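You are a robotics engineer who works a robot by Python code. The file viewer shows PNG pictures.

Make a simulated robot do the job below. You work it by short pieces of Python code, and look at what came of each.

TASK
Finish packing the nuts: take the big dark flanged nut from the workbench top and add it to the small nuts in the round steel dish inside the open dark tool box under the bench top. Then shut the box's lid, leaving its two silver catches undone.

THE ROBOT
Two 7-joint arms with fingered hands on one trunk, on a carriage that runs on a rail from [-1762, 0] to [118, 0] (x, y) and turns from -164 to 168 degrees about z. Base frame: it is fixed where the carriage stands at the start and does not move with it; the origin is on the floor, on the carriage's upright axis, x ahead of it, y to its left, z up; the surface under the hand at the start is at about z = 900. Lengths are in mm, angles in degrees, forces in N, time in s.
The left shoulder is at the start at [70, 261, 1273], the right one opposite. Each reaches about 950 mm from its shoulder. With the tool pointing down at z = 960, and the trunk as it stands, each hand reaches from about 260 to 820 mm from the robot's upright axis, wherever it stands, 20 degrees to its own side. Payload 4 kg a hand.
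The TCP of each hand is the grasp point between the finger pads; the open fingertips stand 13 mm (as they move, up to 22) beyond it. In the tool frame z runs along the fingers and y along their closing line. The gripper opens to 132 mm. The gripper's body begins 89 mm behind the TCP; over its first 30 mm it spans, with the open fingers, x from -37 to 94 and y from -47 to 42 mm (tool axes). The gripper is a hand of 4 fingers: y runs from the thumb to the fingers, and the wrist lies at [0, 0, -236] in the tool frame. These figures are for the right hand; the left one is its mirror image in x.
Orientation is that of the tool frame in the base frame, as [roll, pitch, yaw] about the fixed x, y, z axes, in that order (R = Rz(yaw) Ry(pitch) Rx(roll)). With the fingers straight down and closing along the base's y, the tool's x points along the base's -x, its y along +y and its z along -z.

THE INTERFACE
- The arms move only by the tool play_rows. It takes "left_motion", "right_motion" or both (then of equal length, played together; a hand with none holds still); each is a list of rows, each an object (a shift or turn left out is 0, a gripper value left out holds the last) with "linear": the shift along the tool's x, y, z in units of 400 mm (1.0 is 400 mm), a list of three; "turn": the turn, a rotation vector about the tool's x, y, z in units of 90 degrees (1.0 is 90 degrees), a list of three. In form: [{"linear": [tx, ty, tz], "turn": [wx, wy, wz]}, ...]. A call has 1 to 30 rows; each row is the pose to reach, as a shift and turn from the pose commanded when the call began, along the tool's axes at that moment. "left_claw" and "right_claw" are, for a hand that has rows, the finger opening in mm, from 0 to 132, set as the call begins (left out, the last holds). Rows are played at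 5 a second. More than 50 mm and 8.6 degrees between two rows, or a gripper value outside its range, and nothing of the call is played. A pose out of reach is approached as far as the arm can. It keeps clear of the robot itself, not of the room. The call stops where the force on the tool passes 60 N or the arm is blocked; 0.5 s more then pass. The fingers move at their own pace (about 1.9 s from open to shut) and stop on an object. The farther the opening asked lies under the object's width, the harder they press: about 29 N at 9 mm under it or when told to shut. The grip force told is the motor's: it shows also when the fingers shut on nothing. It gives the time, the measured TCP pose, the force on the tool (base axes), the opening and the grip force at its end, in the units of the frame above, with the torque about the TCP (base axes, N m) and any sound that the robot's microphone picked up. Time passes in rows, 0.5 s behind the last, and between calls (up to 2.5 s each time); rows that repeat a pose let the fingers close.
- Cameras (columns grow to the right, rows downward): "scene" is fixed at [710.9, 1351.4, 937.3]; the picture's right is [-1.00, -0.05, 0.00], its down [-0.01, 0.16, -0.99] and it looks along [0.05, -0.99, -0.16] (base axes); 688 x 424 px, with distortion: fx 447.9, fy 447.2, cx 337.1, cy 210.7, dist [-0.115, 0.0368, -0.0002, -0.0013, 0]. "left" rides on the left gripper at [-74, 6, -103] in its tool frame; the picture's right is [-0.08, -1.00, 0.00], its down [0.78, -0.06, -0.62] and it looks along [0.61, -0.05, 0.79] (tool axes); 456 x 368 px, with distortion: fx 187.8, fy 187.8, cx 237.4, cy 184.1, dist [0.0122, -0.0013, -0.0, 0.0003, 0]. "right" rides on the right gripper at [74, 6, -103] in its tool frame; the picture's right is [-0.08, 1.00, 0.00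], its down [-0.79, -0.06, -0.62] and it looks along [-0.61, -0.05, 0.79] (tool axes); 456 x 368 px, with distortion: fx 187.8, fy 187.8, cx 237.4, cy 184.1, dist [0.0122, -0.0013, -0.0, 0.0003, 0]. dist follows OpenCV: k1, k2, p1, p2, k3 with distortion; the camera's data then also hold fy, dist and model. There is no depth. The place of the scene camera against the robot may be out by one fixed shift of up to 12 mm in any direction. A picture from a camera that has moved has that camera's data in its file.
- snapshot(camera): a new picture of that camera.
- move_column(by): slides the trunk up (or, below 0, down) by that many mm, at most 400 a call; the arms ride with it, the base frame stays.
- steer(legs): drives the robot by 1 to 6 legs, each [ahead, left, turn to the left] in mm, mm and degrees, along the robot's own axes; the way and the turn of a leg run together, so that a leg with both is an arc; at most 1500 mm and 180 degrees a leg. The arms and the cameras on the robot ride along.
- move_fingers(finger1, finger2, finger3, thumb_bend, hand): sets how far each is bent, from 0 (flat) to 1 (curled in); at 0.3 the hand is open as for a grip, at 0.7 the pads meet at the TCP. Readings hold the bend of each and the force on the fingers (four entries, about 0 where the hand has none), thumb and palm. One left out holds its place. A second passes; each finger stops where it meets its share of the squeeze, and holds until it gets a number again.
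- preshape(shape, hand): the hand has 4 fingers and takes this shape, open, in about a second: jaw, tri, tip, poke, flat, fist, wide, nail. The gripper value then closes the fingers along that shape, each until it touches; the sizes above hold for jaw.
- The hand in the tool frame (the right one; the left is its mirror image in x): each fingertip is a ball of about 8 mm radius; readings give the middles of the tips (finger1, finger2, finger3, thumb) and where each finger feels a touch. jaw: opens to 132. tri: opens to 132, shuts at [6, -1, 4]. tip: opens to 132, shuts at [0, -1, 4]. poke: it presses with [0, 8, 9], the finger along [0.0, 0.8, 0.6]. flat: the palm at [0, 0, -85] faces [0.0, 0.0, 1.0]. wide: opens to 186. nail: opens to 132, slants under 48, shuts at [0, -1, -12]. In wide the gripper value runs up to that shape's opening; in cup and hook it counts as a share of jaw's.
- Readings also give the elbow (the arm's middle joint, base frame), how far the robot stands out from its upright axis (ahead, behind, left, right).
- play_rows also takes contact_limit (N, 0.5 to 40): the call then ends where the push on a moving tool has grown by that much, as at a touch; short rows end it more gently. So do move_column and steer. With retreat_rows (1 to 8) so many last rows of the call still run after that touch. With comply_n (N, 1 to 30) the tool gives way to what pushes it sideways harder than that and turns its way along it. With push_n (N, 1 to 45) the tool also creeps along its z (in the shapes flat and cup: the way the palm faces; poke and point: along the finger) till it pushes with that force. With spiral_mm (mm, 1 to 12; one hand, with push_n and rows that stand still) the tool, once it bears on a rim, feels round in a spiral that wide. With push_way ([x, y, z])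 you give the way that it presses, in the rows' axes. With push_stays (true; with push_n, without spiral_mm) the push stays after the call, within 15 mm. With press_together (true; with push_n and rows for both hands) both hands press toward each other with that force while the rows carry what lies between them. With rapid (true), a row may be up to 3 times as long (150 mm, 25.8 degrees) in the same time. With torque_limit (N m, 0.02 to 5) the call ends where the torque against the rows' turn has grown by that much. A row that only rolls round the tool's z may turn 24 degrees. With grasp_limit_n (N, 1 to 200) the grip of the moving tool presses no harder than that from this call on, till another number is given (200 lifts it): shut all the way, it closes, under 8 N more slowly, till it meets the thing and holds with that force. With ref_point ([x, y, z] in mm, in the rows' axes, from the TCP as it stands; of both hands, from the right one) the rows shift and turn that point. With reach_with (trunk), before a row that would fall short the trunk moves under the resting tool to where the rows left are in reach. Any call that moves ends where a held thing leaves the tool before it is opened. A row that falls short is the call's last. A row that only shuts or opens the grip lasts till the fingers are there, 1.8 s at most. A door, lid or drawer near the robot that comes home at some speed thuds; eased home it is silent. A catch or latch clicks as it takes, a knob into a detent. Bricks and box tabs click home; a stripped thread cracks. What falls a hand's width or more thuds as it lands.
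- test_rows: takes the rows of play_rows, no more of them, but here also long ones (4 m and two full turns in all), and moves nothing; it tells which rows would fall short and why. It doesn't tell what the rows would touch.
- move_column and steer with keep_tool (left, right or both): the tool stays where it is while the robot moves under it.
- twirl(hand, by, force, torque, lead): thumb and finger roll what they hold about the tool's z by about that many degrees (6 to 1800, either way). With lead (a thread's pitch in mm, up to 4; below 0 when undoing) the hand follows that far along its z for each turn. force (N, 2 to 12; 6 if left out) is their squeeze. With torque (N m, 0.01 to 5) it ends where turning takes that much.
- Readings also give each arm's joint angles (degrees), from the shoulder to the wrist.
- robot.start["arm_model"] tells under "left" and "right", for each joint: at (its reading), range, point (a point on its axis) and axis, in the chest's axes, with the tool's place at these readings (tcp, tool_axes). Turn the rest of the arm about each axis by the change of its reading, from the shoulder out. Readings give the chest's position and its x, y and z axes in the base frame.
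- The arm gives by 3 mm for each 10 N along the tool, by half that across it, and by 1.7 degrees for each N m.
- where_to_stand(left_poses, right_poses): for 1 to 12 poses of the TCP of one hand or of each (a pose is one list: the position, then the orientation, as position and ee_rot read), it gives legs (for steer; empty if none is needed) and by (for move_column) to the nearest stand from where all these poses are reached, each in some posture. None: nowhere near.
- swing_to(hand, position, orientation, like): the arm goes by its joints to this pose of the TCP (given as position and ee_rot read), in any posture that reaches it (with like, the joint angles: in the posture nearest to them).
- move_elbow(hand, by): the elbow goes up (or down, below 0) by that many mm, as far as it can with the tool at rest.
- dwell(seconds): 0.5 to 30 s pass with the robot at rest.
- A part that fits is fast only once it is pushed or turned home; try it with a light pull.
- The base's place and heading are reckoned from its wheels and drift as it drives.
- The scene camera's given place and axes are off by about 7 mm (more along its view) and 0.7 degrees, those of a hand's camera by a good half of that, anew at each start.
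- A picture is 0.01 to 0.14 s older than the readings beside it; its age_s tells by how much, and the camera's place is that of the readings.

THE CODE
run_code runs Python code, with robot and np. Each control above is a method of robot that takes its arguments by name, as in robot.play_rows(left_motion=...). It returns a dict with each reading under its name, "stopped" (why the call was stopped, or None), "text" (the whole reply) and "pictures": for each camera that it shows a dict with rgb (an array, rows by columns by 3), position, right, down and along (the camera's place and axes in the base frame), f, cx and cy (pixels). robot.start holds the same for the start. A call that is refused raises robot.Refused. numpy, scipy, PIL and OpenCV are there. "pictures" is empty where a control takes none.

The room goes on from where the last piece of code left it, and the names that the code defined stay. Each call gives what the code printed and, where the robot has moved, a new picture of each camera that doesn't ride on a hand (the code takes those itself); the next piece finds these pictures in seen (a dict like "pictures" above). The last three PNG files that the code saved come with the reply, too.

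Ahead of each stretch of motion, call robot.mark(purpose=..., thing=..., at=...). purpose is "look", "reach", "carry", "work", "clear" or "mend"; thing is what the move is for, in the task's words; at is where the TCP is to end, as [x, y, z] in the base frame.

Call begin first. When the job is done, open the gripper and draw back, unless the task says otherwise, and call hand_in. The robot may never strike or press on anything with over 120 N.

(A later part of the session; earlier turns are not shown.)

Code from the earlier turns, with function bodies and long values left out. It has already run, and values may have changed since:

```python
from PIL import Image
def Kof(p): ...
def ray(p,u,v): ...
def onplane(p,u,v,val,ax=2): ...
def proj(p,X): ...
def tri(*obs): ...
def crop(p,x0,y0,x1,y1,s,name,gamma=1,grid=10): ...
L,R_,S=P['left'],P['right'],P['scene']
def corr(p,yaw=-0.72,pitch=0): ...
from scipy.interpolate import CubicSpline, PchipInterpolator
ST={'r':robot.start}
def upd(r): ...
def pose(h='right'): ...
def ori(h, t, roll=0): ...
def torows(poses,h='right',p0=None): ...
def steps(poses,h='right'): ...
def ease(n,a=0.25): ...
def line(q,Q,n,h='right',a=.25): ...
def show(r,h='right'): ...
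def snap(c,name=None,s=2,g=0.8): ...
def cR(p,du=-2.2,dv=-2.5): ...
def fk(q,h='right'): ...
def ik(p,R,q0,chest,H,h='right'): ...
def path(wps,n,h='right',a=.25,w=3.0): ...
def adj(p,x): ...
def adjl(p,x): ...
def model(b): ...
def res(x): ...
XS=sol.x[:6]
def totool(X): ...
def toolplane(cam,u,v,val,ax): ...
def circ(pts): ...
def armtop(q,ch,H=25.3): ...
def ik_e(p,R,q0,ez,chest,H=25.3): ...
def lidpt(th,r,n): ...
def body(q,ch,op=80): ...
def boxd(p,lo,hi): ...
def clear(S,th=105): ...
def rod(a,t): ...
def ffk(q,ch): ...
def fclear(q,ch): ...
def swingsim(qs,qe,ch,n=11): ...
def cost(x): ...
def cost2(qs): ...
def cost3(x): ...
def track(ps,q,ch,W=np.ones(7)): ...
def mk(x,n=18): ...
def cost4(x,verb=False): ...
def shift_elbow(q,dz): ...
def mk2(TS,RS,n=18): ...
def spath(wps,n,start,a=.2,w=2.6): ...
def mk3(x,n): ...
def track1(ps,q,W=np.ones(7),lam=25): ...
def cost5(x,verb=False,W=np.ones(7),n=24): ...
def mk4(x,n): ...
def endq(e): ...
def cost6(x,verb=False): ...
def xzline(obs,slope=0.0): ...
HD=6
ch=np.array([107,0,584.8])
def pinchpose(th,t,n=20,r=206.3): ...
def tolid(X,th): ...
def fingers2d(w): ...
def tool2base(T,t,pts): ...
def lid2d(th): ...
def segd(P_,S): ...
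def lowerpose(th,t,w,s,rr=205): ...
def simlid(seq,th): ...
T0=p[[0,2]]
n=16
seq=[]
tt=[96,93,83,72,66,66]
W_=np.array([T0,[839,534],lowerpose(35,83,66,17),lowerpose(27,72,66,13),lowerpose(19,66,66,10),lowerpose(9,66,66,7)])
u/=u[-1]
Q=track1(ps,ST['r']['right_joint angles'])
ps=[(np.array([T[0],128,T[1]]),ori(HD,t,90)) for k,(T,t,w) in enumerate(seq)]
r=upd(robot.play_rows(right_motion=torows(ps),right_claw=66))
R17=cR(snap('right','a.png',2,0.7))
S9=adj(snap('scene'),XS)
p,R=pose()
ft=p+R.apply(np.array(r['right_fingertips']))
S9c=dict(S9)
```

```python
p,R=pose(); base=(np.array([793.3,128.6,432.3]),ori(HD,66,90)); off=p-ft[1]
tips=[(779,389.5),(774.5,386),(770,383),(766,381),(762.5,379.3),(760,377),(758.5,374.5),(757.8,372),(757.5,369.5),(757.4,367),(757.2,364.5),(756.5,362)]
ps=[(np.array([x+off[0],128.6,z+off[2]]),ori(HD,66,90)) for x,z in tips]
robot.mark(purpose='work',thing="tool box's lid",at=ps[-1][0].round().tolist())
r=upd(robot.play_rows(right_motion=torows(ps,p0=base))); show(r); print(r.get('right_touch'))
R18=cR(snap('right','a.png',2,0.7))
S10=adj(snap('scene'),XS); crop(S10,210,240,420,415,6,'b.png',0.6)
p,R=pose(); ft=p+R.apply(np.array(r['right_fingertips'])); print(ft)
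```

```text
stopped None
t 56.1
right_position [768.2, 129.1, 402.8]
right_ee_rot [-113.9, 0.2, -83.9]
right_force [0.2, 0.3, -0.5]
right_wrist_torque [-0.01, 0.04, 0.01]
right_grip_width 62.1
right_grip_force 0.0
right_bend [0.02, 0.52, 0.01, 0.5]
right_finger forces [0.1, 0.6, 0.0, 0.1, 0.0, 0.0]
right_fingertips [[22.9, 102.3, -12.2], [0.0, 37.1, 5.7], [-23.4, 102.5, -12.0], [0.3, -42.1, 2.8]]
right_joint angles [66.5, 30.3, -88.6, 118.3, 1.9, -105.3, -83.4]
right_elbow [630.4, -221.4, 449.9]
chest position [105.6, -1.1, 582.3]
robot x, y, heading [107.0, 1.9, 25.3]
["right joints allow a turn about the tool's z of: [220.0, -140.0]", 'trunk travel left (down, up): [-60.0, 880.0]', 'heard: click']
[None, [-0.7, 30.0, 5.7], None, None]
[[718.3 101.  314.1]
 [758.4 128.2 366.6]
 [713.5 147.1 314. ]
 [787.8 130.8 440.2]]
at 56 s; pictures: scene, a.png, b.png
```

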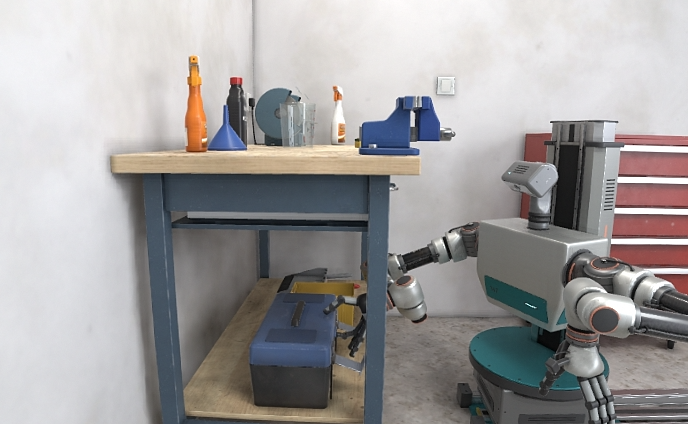

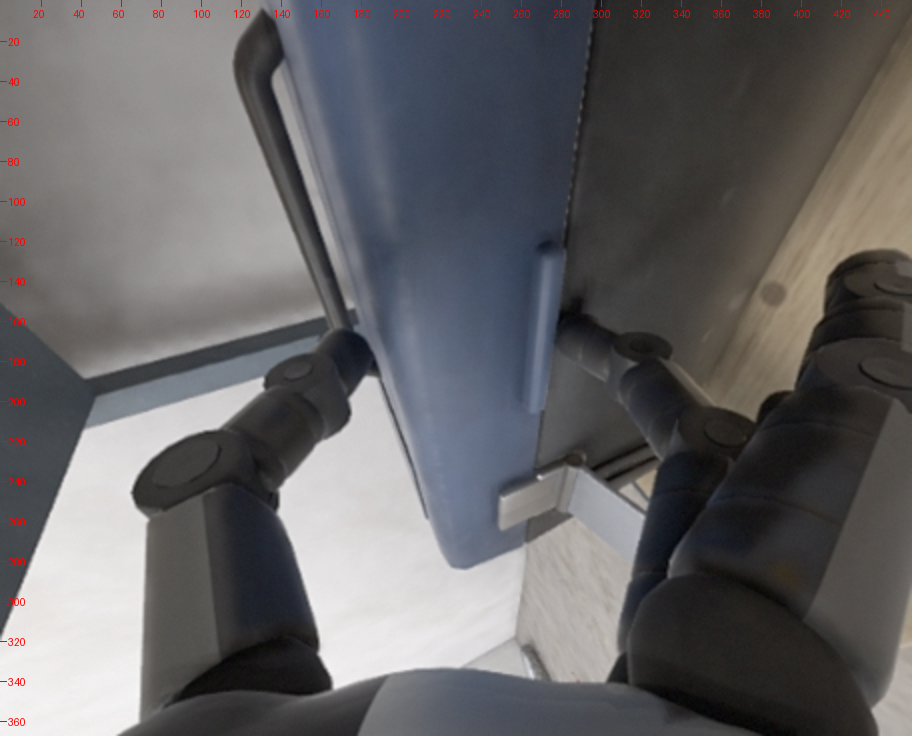

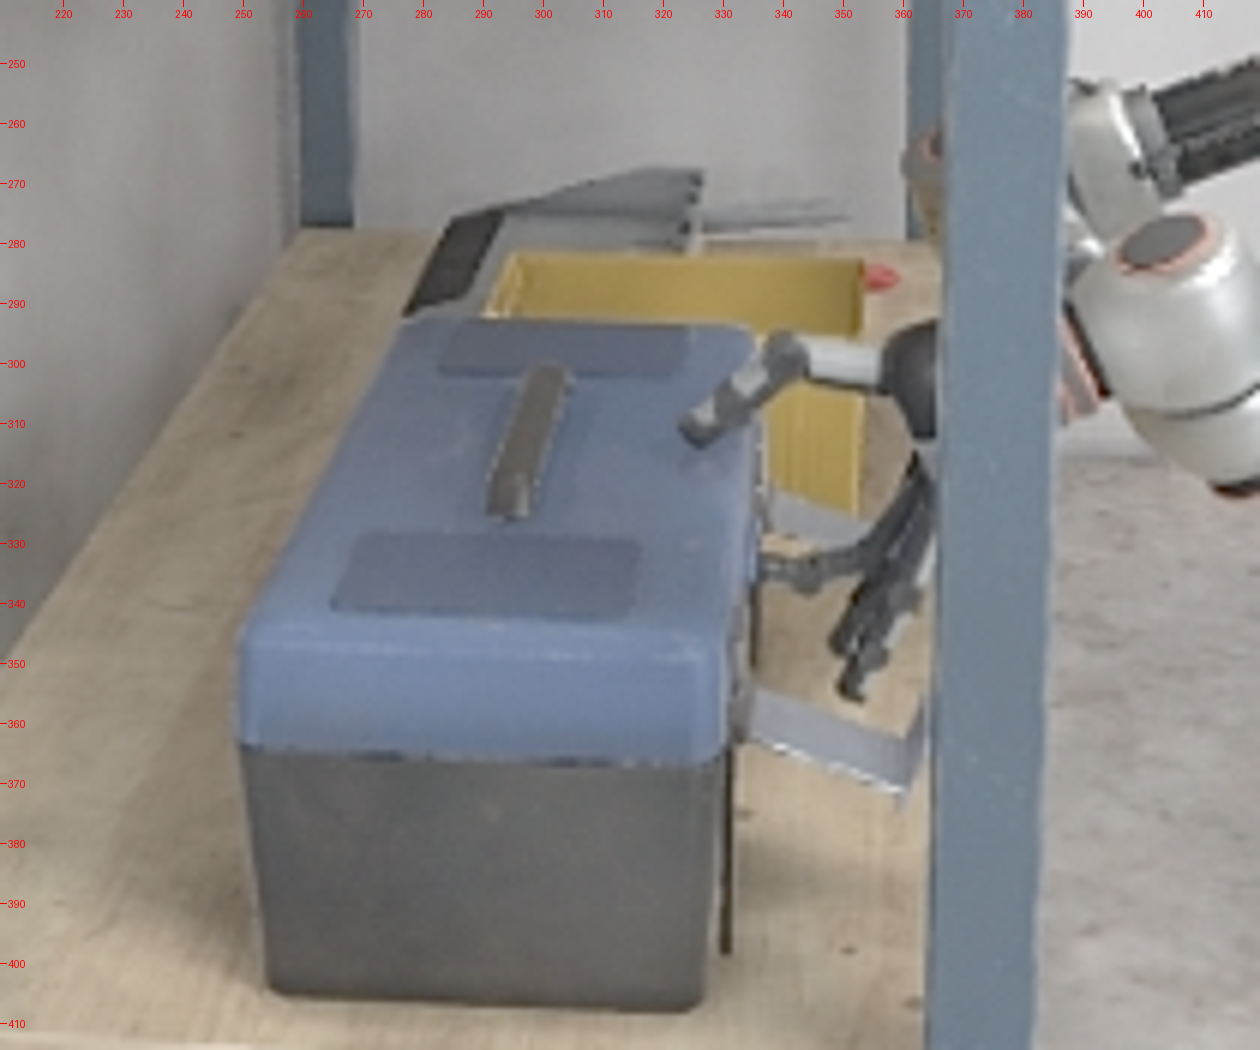

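```python
ps=path([([738,128,404],ori(8,66,90)),([610,120,440],ori(24,66,90))],10,a=.3)
ch=np.array(ST['r']['chest position']); Q=track1(ps,ST['r']['right_joint angles']); print(steps(ps),Q[-1],np.abs(Q).max(0),np.array([fclear(q,ch)[0] for q in Q]).min(0),ffk(Q[-1],ch)[0][3])
t=robot.test_rows(right_motion=torows(ps))['text']; print(t)
if 'every row' in t and np.abs(Q).max(0)[5]<113:
    robot.mark(purpose='clear',thing="tool box's lid",at=[610,120,440])
    r=upd(robot.play_rows(right_motion=torows(ps),right_claw=120)); show(r)
    R19=cR(snap('right','a.png',2,0.7))
    S11=adj(snap('scene'),XS); S11['rgb']=np.mean([snap('scene')['rgb'].astype(float) for i in range(4)],0).astype(np.uint8); crop(S11,230,270,380,415,8,'b.png',0.6)
    both=np.vstack([S['rgb'][40:424,90:470],S11['rgb'][40:424,90:470]]); Image.fromarray(np.hstack([both[:384],both[384:]])).resize((1520,768),Image.LANCZOS).save('c.png')
```

```text
[20.9  2.5] [  65.6   28.7  -93.6  145.3   -2.3 -117.9  -87.4] [ 66.4  30.6  93.6 145.3   2.3 117.9  87.4] [185.9   2.1 -12.   23.9 161.8 125.8 173.9 186.5 198.5] [ 625.9 -211.5  439.5]
every row is in reach
right fingertips at the last pose, as now bent (base frame): [[572.0, 78.0, 352.0], [601.0, 116.0, 404.0], [553.0, 120.0, 351.0], [628.0, 128.0, 477.0]]
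at 56 s; pictures: scene
```

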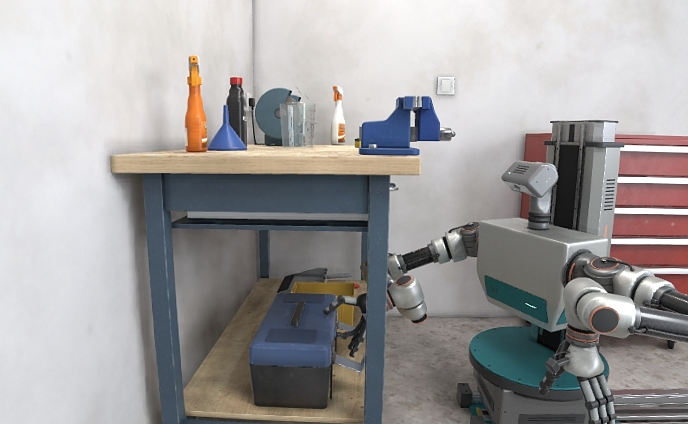

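```python
ps=path([([738,129,405],ori(10,66,90)),([625,140,465],ori(36,66,90))],10,a=.3)
Q=track1(ps,ST['r']['right_joint angles']); print(steps(ps),Q[-1],np.abs(Q).max(0),np.array([fclear(q,ch)[0] for q in Q]).min(0),ffk(Q[-1],ch)[0][3])
print([ (p_+R__.apply([23,103,-12])).round().tolist() for p_,R__ in ps])
t=robot.test_rows(right_motion=torows(ps))['text']; print(t)
if 'every row' in t and np.abs(Q).max(0)[5]<111 and np.abs(Q).max(0)[3]<140:
    robot.mark(purpose='clear',thing="tool box's lid",at=[625,140,465])
    r=upd(robot.play_rows(right_motion=torows(ps),right_claw=120)); show(r)
    R19=cR(snap('right','a.png',2,0.7))
    S11=adj(snap('scene'),XS); S11['rgb']=np.mean([snap('scene')['rgb'].astype(float) for i in range(4)],0).astype(np.uint8); crop(S11,230,270,380,415,8,'b.png',0.6)
    Image.fromarray(np.hstack([S['rgb'][40:424,90:470],S11['rgb'][40:424,90:470]])).resize((1520,768),Image.LANCZOS).save('c.png')
```

```text
[21.1  4.1] [  69.6   36.4  -89.5  146.3    4.3 -100.1  -93.3] [ 69.6  36.4  91.2 146.3   4.3 106.2  93.3] [182.    2.  -12.   26.6 162.5 126.1 174.1 186.4 198.4] [ 634.  -256.8  471.4]
[[712.0, 100.0, 314.0], [700.0, 98.0, 315.0], [683.0, 96.0, 317.0], [666.0, 93.0, 321.0], [651.0, 91.0, 328.0], [636.0, 90.0, 337.0], [621.0, 89.0, 348.0], [608.0, 90.0, 361.0], [600.0, 90.0, 371.0], [596.0, 90.0, 376.0]]
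every row is in reach
right fingertips at the last pose, as now bent (base frame): [[596.0, 91.0, 377.0], [617.0, 134.0, 429.0], [569.0, 128.0, 376.0], [641.0, 152.0, 502.0]]
at 56 s; pictures: scene
```

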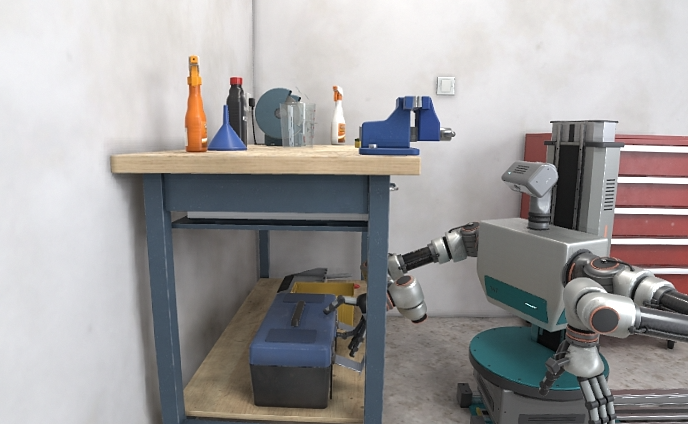

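```python
ps=path([([742,129,404],ori(8,66,90)),([693,130,418],ori(14,66,90))],6,a=.3)
Q=track1(ps,ST['r']['right_joint angles']); print(steps(ps),Q[-1],np.array([fclear(q,ch)[0] for q in Q]).min(0))
robot.mark(purpose='clear',thing="tool box's lid",at=[540,130,418])
r=upd(robot.play_rows(right_motion=torows(ps),right_claw=120)); show(r)
R19=cR(snap('right','a.png',2,0.7))
if not r['stopped']:
    H=np.radians(r['robot x, y, heading'][2])
    r=upd(robot.steer(legs=[[-150*np.cos(H),150*np.sin(H),0]])); show(r)
S11=adj(snap('scene'),XS); S11['rgb']=np.mean([snap('scene')['rgb'].astype(float) for i in range(4)],0).astype(np.uint8); crop(S11,230,270,380,415,8,'b.png',0.6)
Image.fromarray(np.hstack([S['rgb'][40:424,90:470],S11['rgb'][40:424,90:470]])).resize((1520,768),Image.LANCZOS).save('c.png')
```

```text
[16.   1.9] [  65.9   30.1  -90.4  131.1    0.2 -111.2  -85. ] [185.9   2.4 -12.   25.3 161.9 125.9 173.9 186.8 198.8]
stopped None
t 57.8
right_position [692.6, 128.9, 417.0]
right_ee_rot [-113.8, -0.3, -76.2]
right_force [-0.3, 0.4, 0.0]
right_wrist_torque [-0.03, 0.03, 0.03]
right_grip_width 119.8
right_grip_force 0.0
right_bend [0.02, 0.34, 0.01, 0.34]
right_finger forces [0.0, 0.1, 0.1, 0.0, 0.0, 0.0]
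right_fingertips [[22.9, 102.3, -12.2], [-0.4, 67.8, 5.0], [-23.4, 102.5, -12.0], [-0.5, -68.8, 4.7]]
right_joint angles [65.5, 29.8, -90.6, 130.9, -0.4, -111.7, -85.2]
right_elbow [625.8, -215.9, 442.9]
chest position [105.6, -1.1, 582.3]
robot x, y, heading [107.0, 1.9, 25.3]
["right joints allow a turn about the tool's z of: [200.0, -140.0]", 'trunk travel left (down, up): [-60.0, 880.0]']
stopped None
t 59.3
right_position [545.1, 129.4, 417.5]
right_ee_rot [-113.8, -0.3, -76.2]
right_force [-0.4, 0.2, -0.8]
right_wrist_torque [0.04, 0.02, 0.03]
right_grip_width 119.9
right_grip_force 0.1
right_bend [0.02, 0.34, 0.01, 0.34]
right_finger forces [0.0, 0.0, 0.1, 0.0, 0.1, 0.0]
right_fingertips [[22.9, 102.3, -12.2], [-0.4, 67.8, 5.0], [-23.4, 102.5, -12.0], [-0.5, -68.8, 4.7]]
right_joint angles [65.5, 29.7, -90.5, 130.9, -0.4, -111.8, -85.1]
right_elbow [478.1, -218.0, 439.9]
chest position [-42.2, 0.6, 584.3]
robot x, y, heading [-41.5, 0.7, 25.1]
['trunk travel left (down, up): [-61.0, 879.0]']
at 59 s; pictures: scene, a.png, b.png, c.png
```

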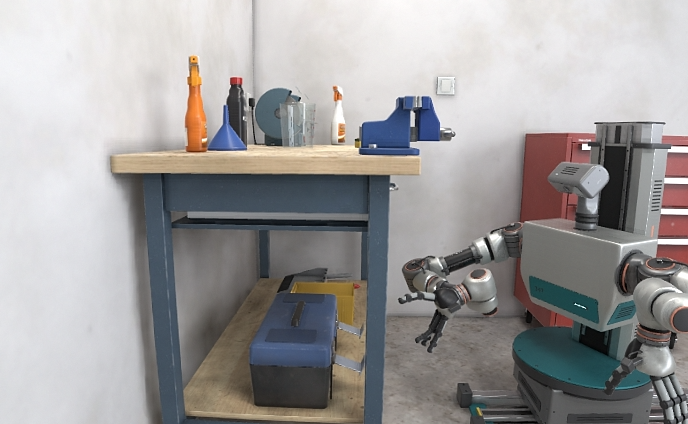

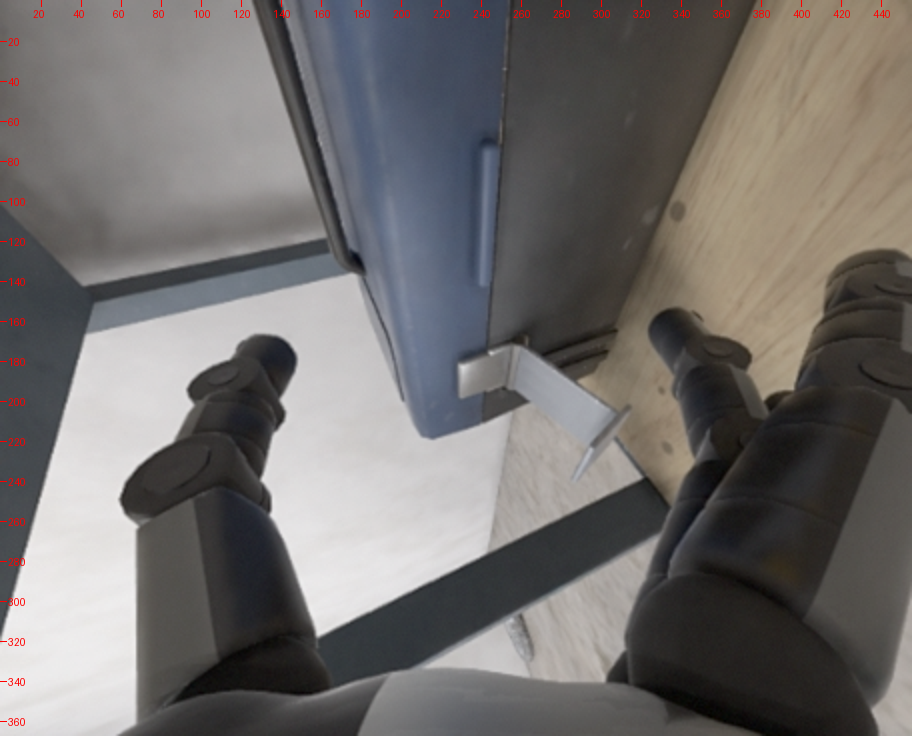

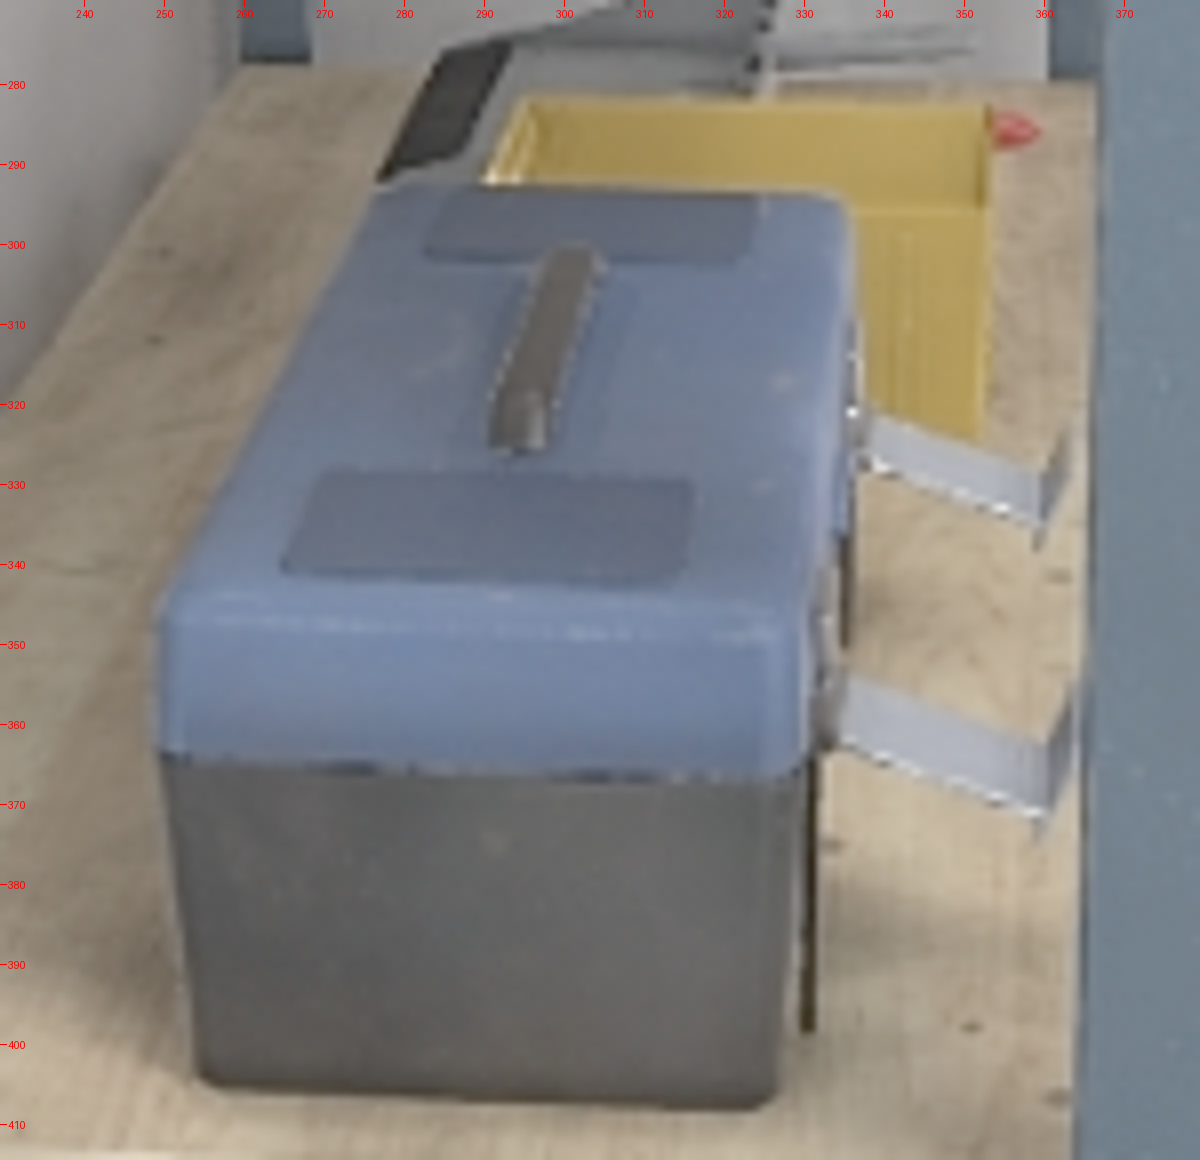

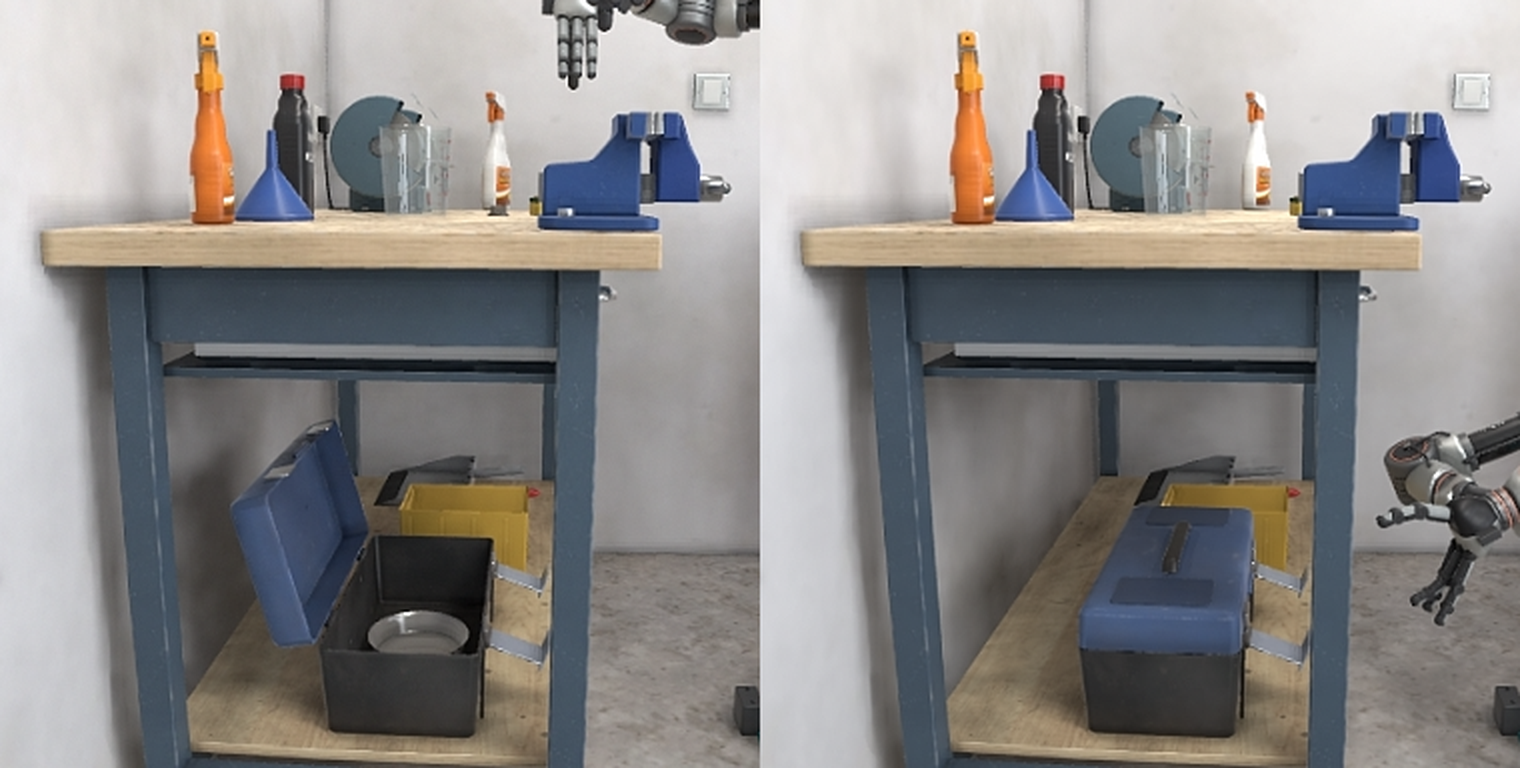

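Request:
hand_in()

```text
Handed in.
```

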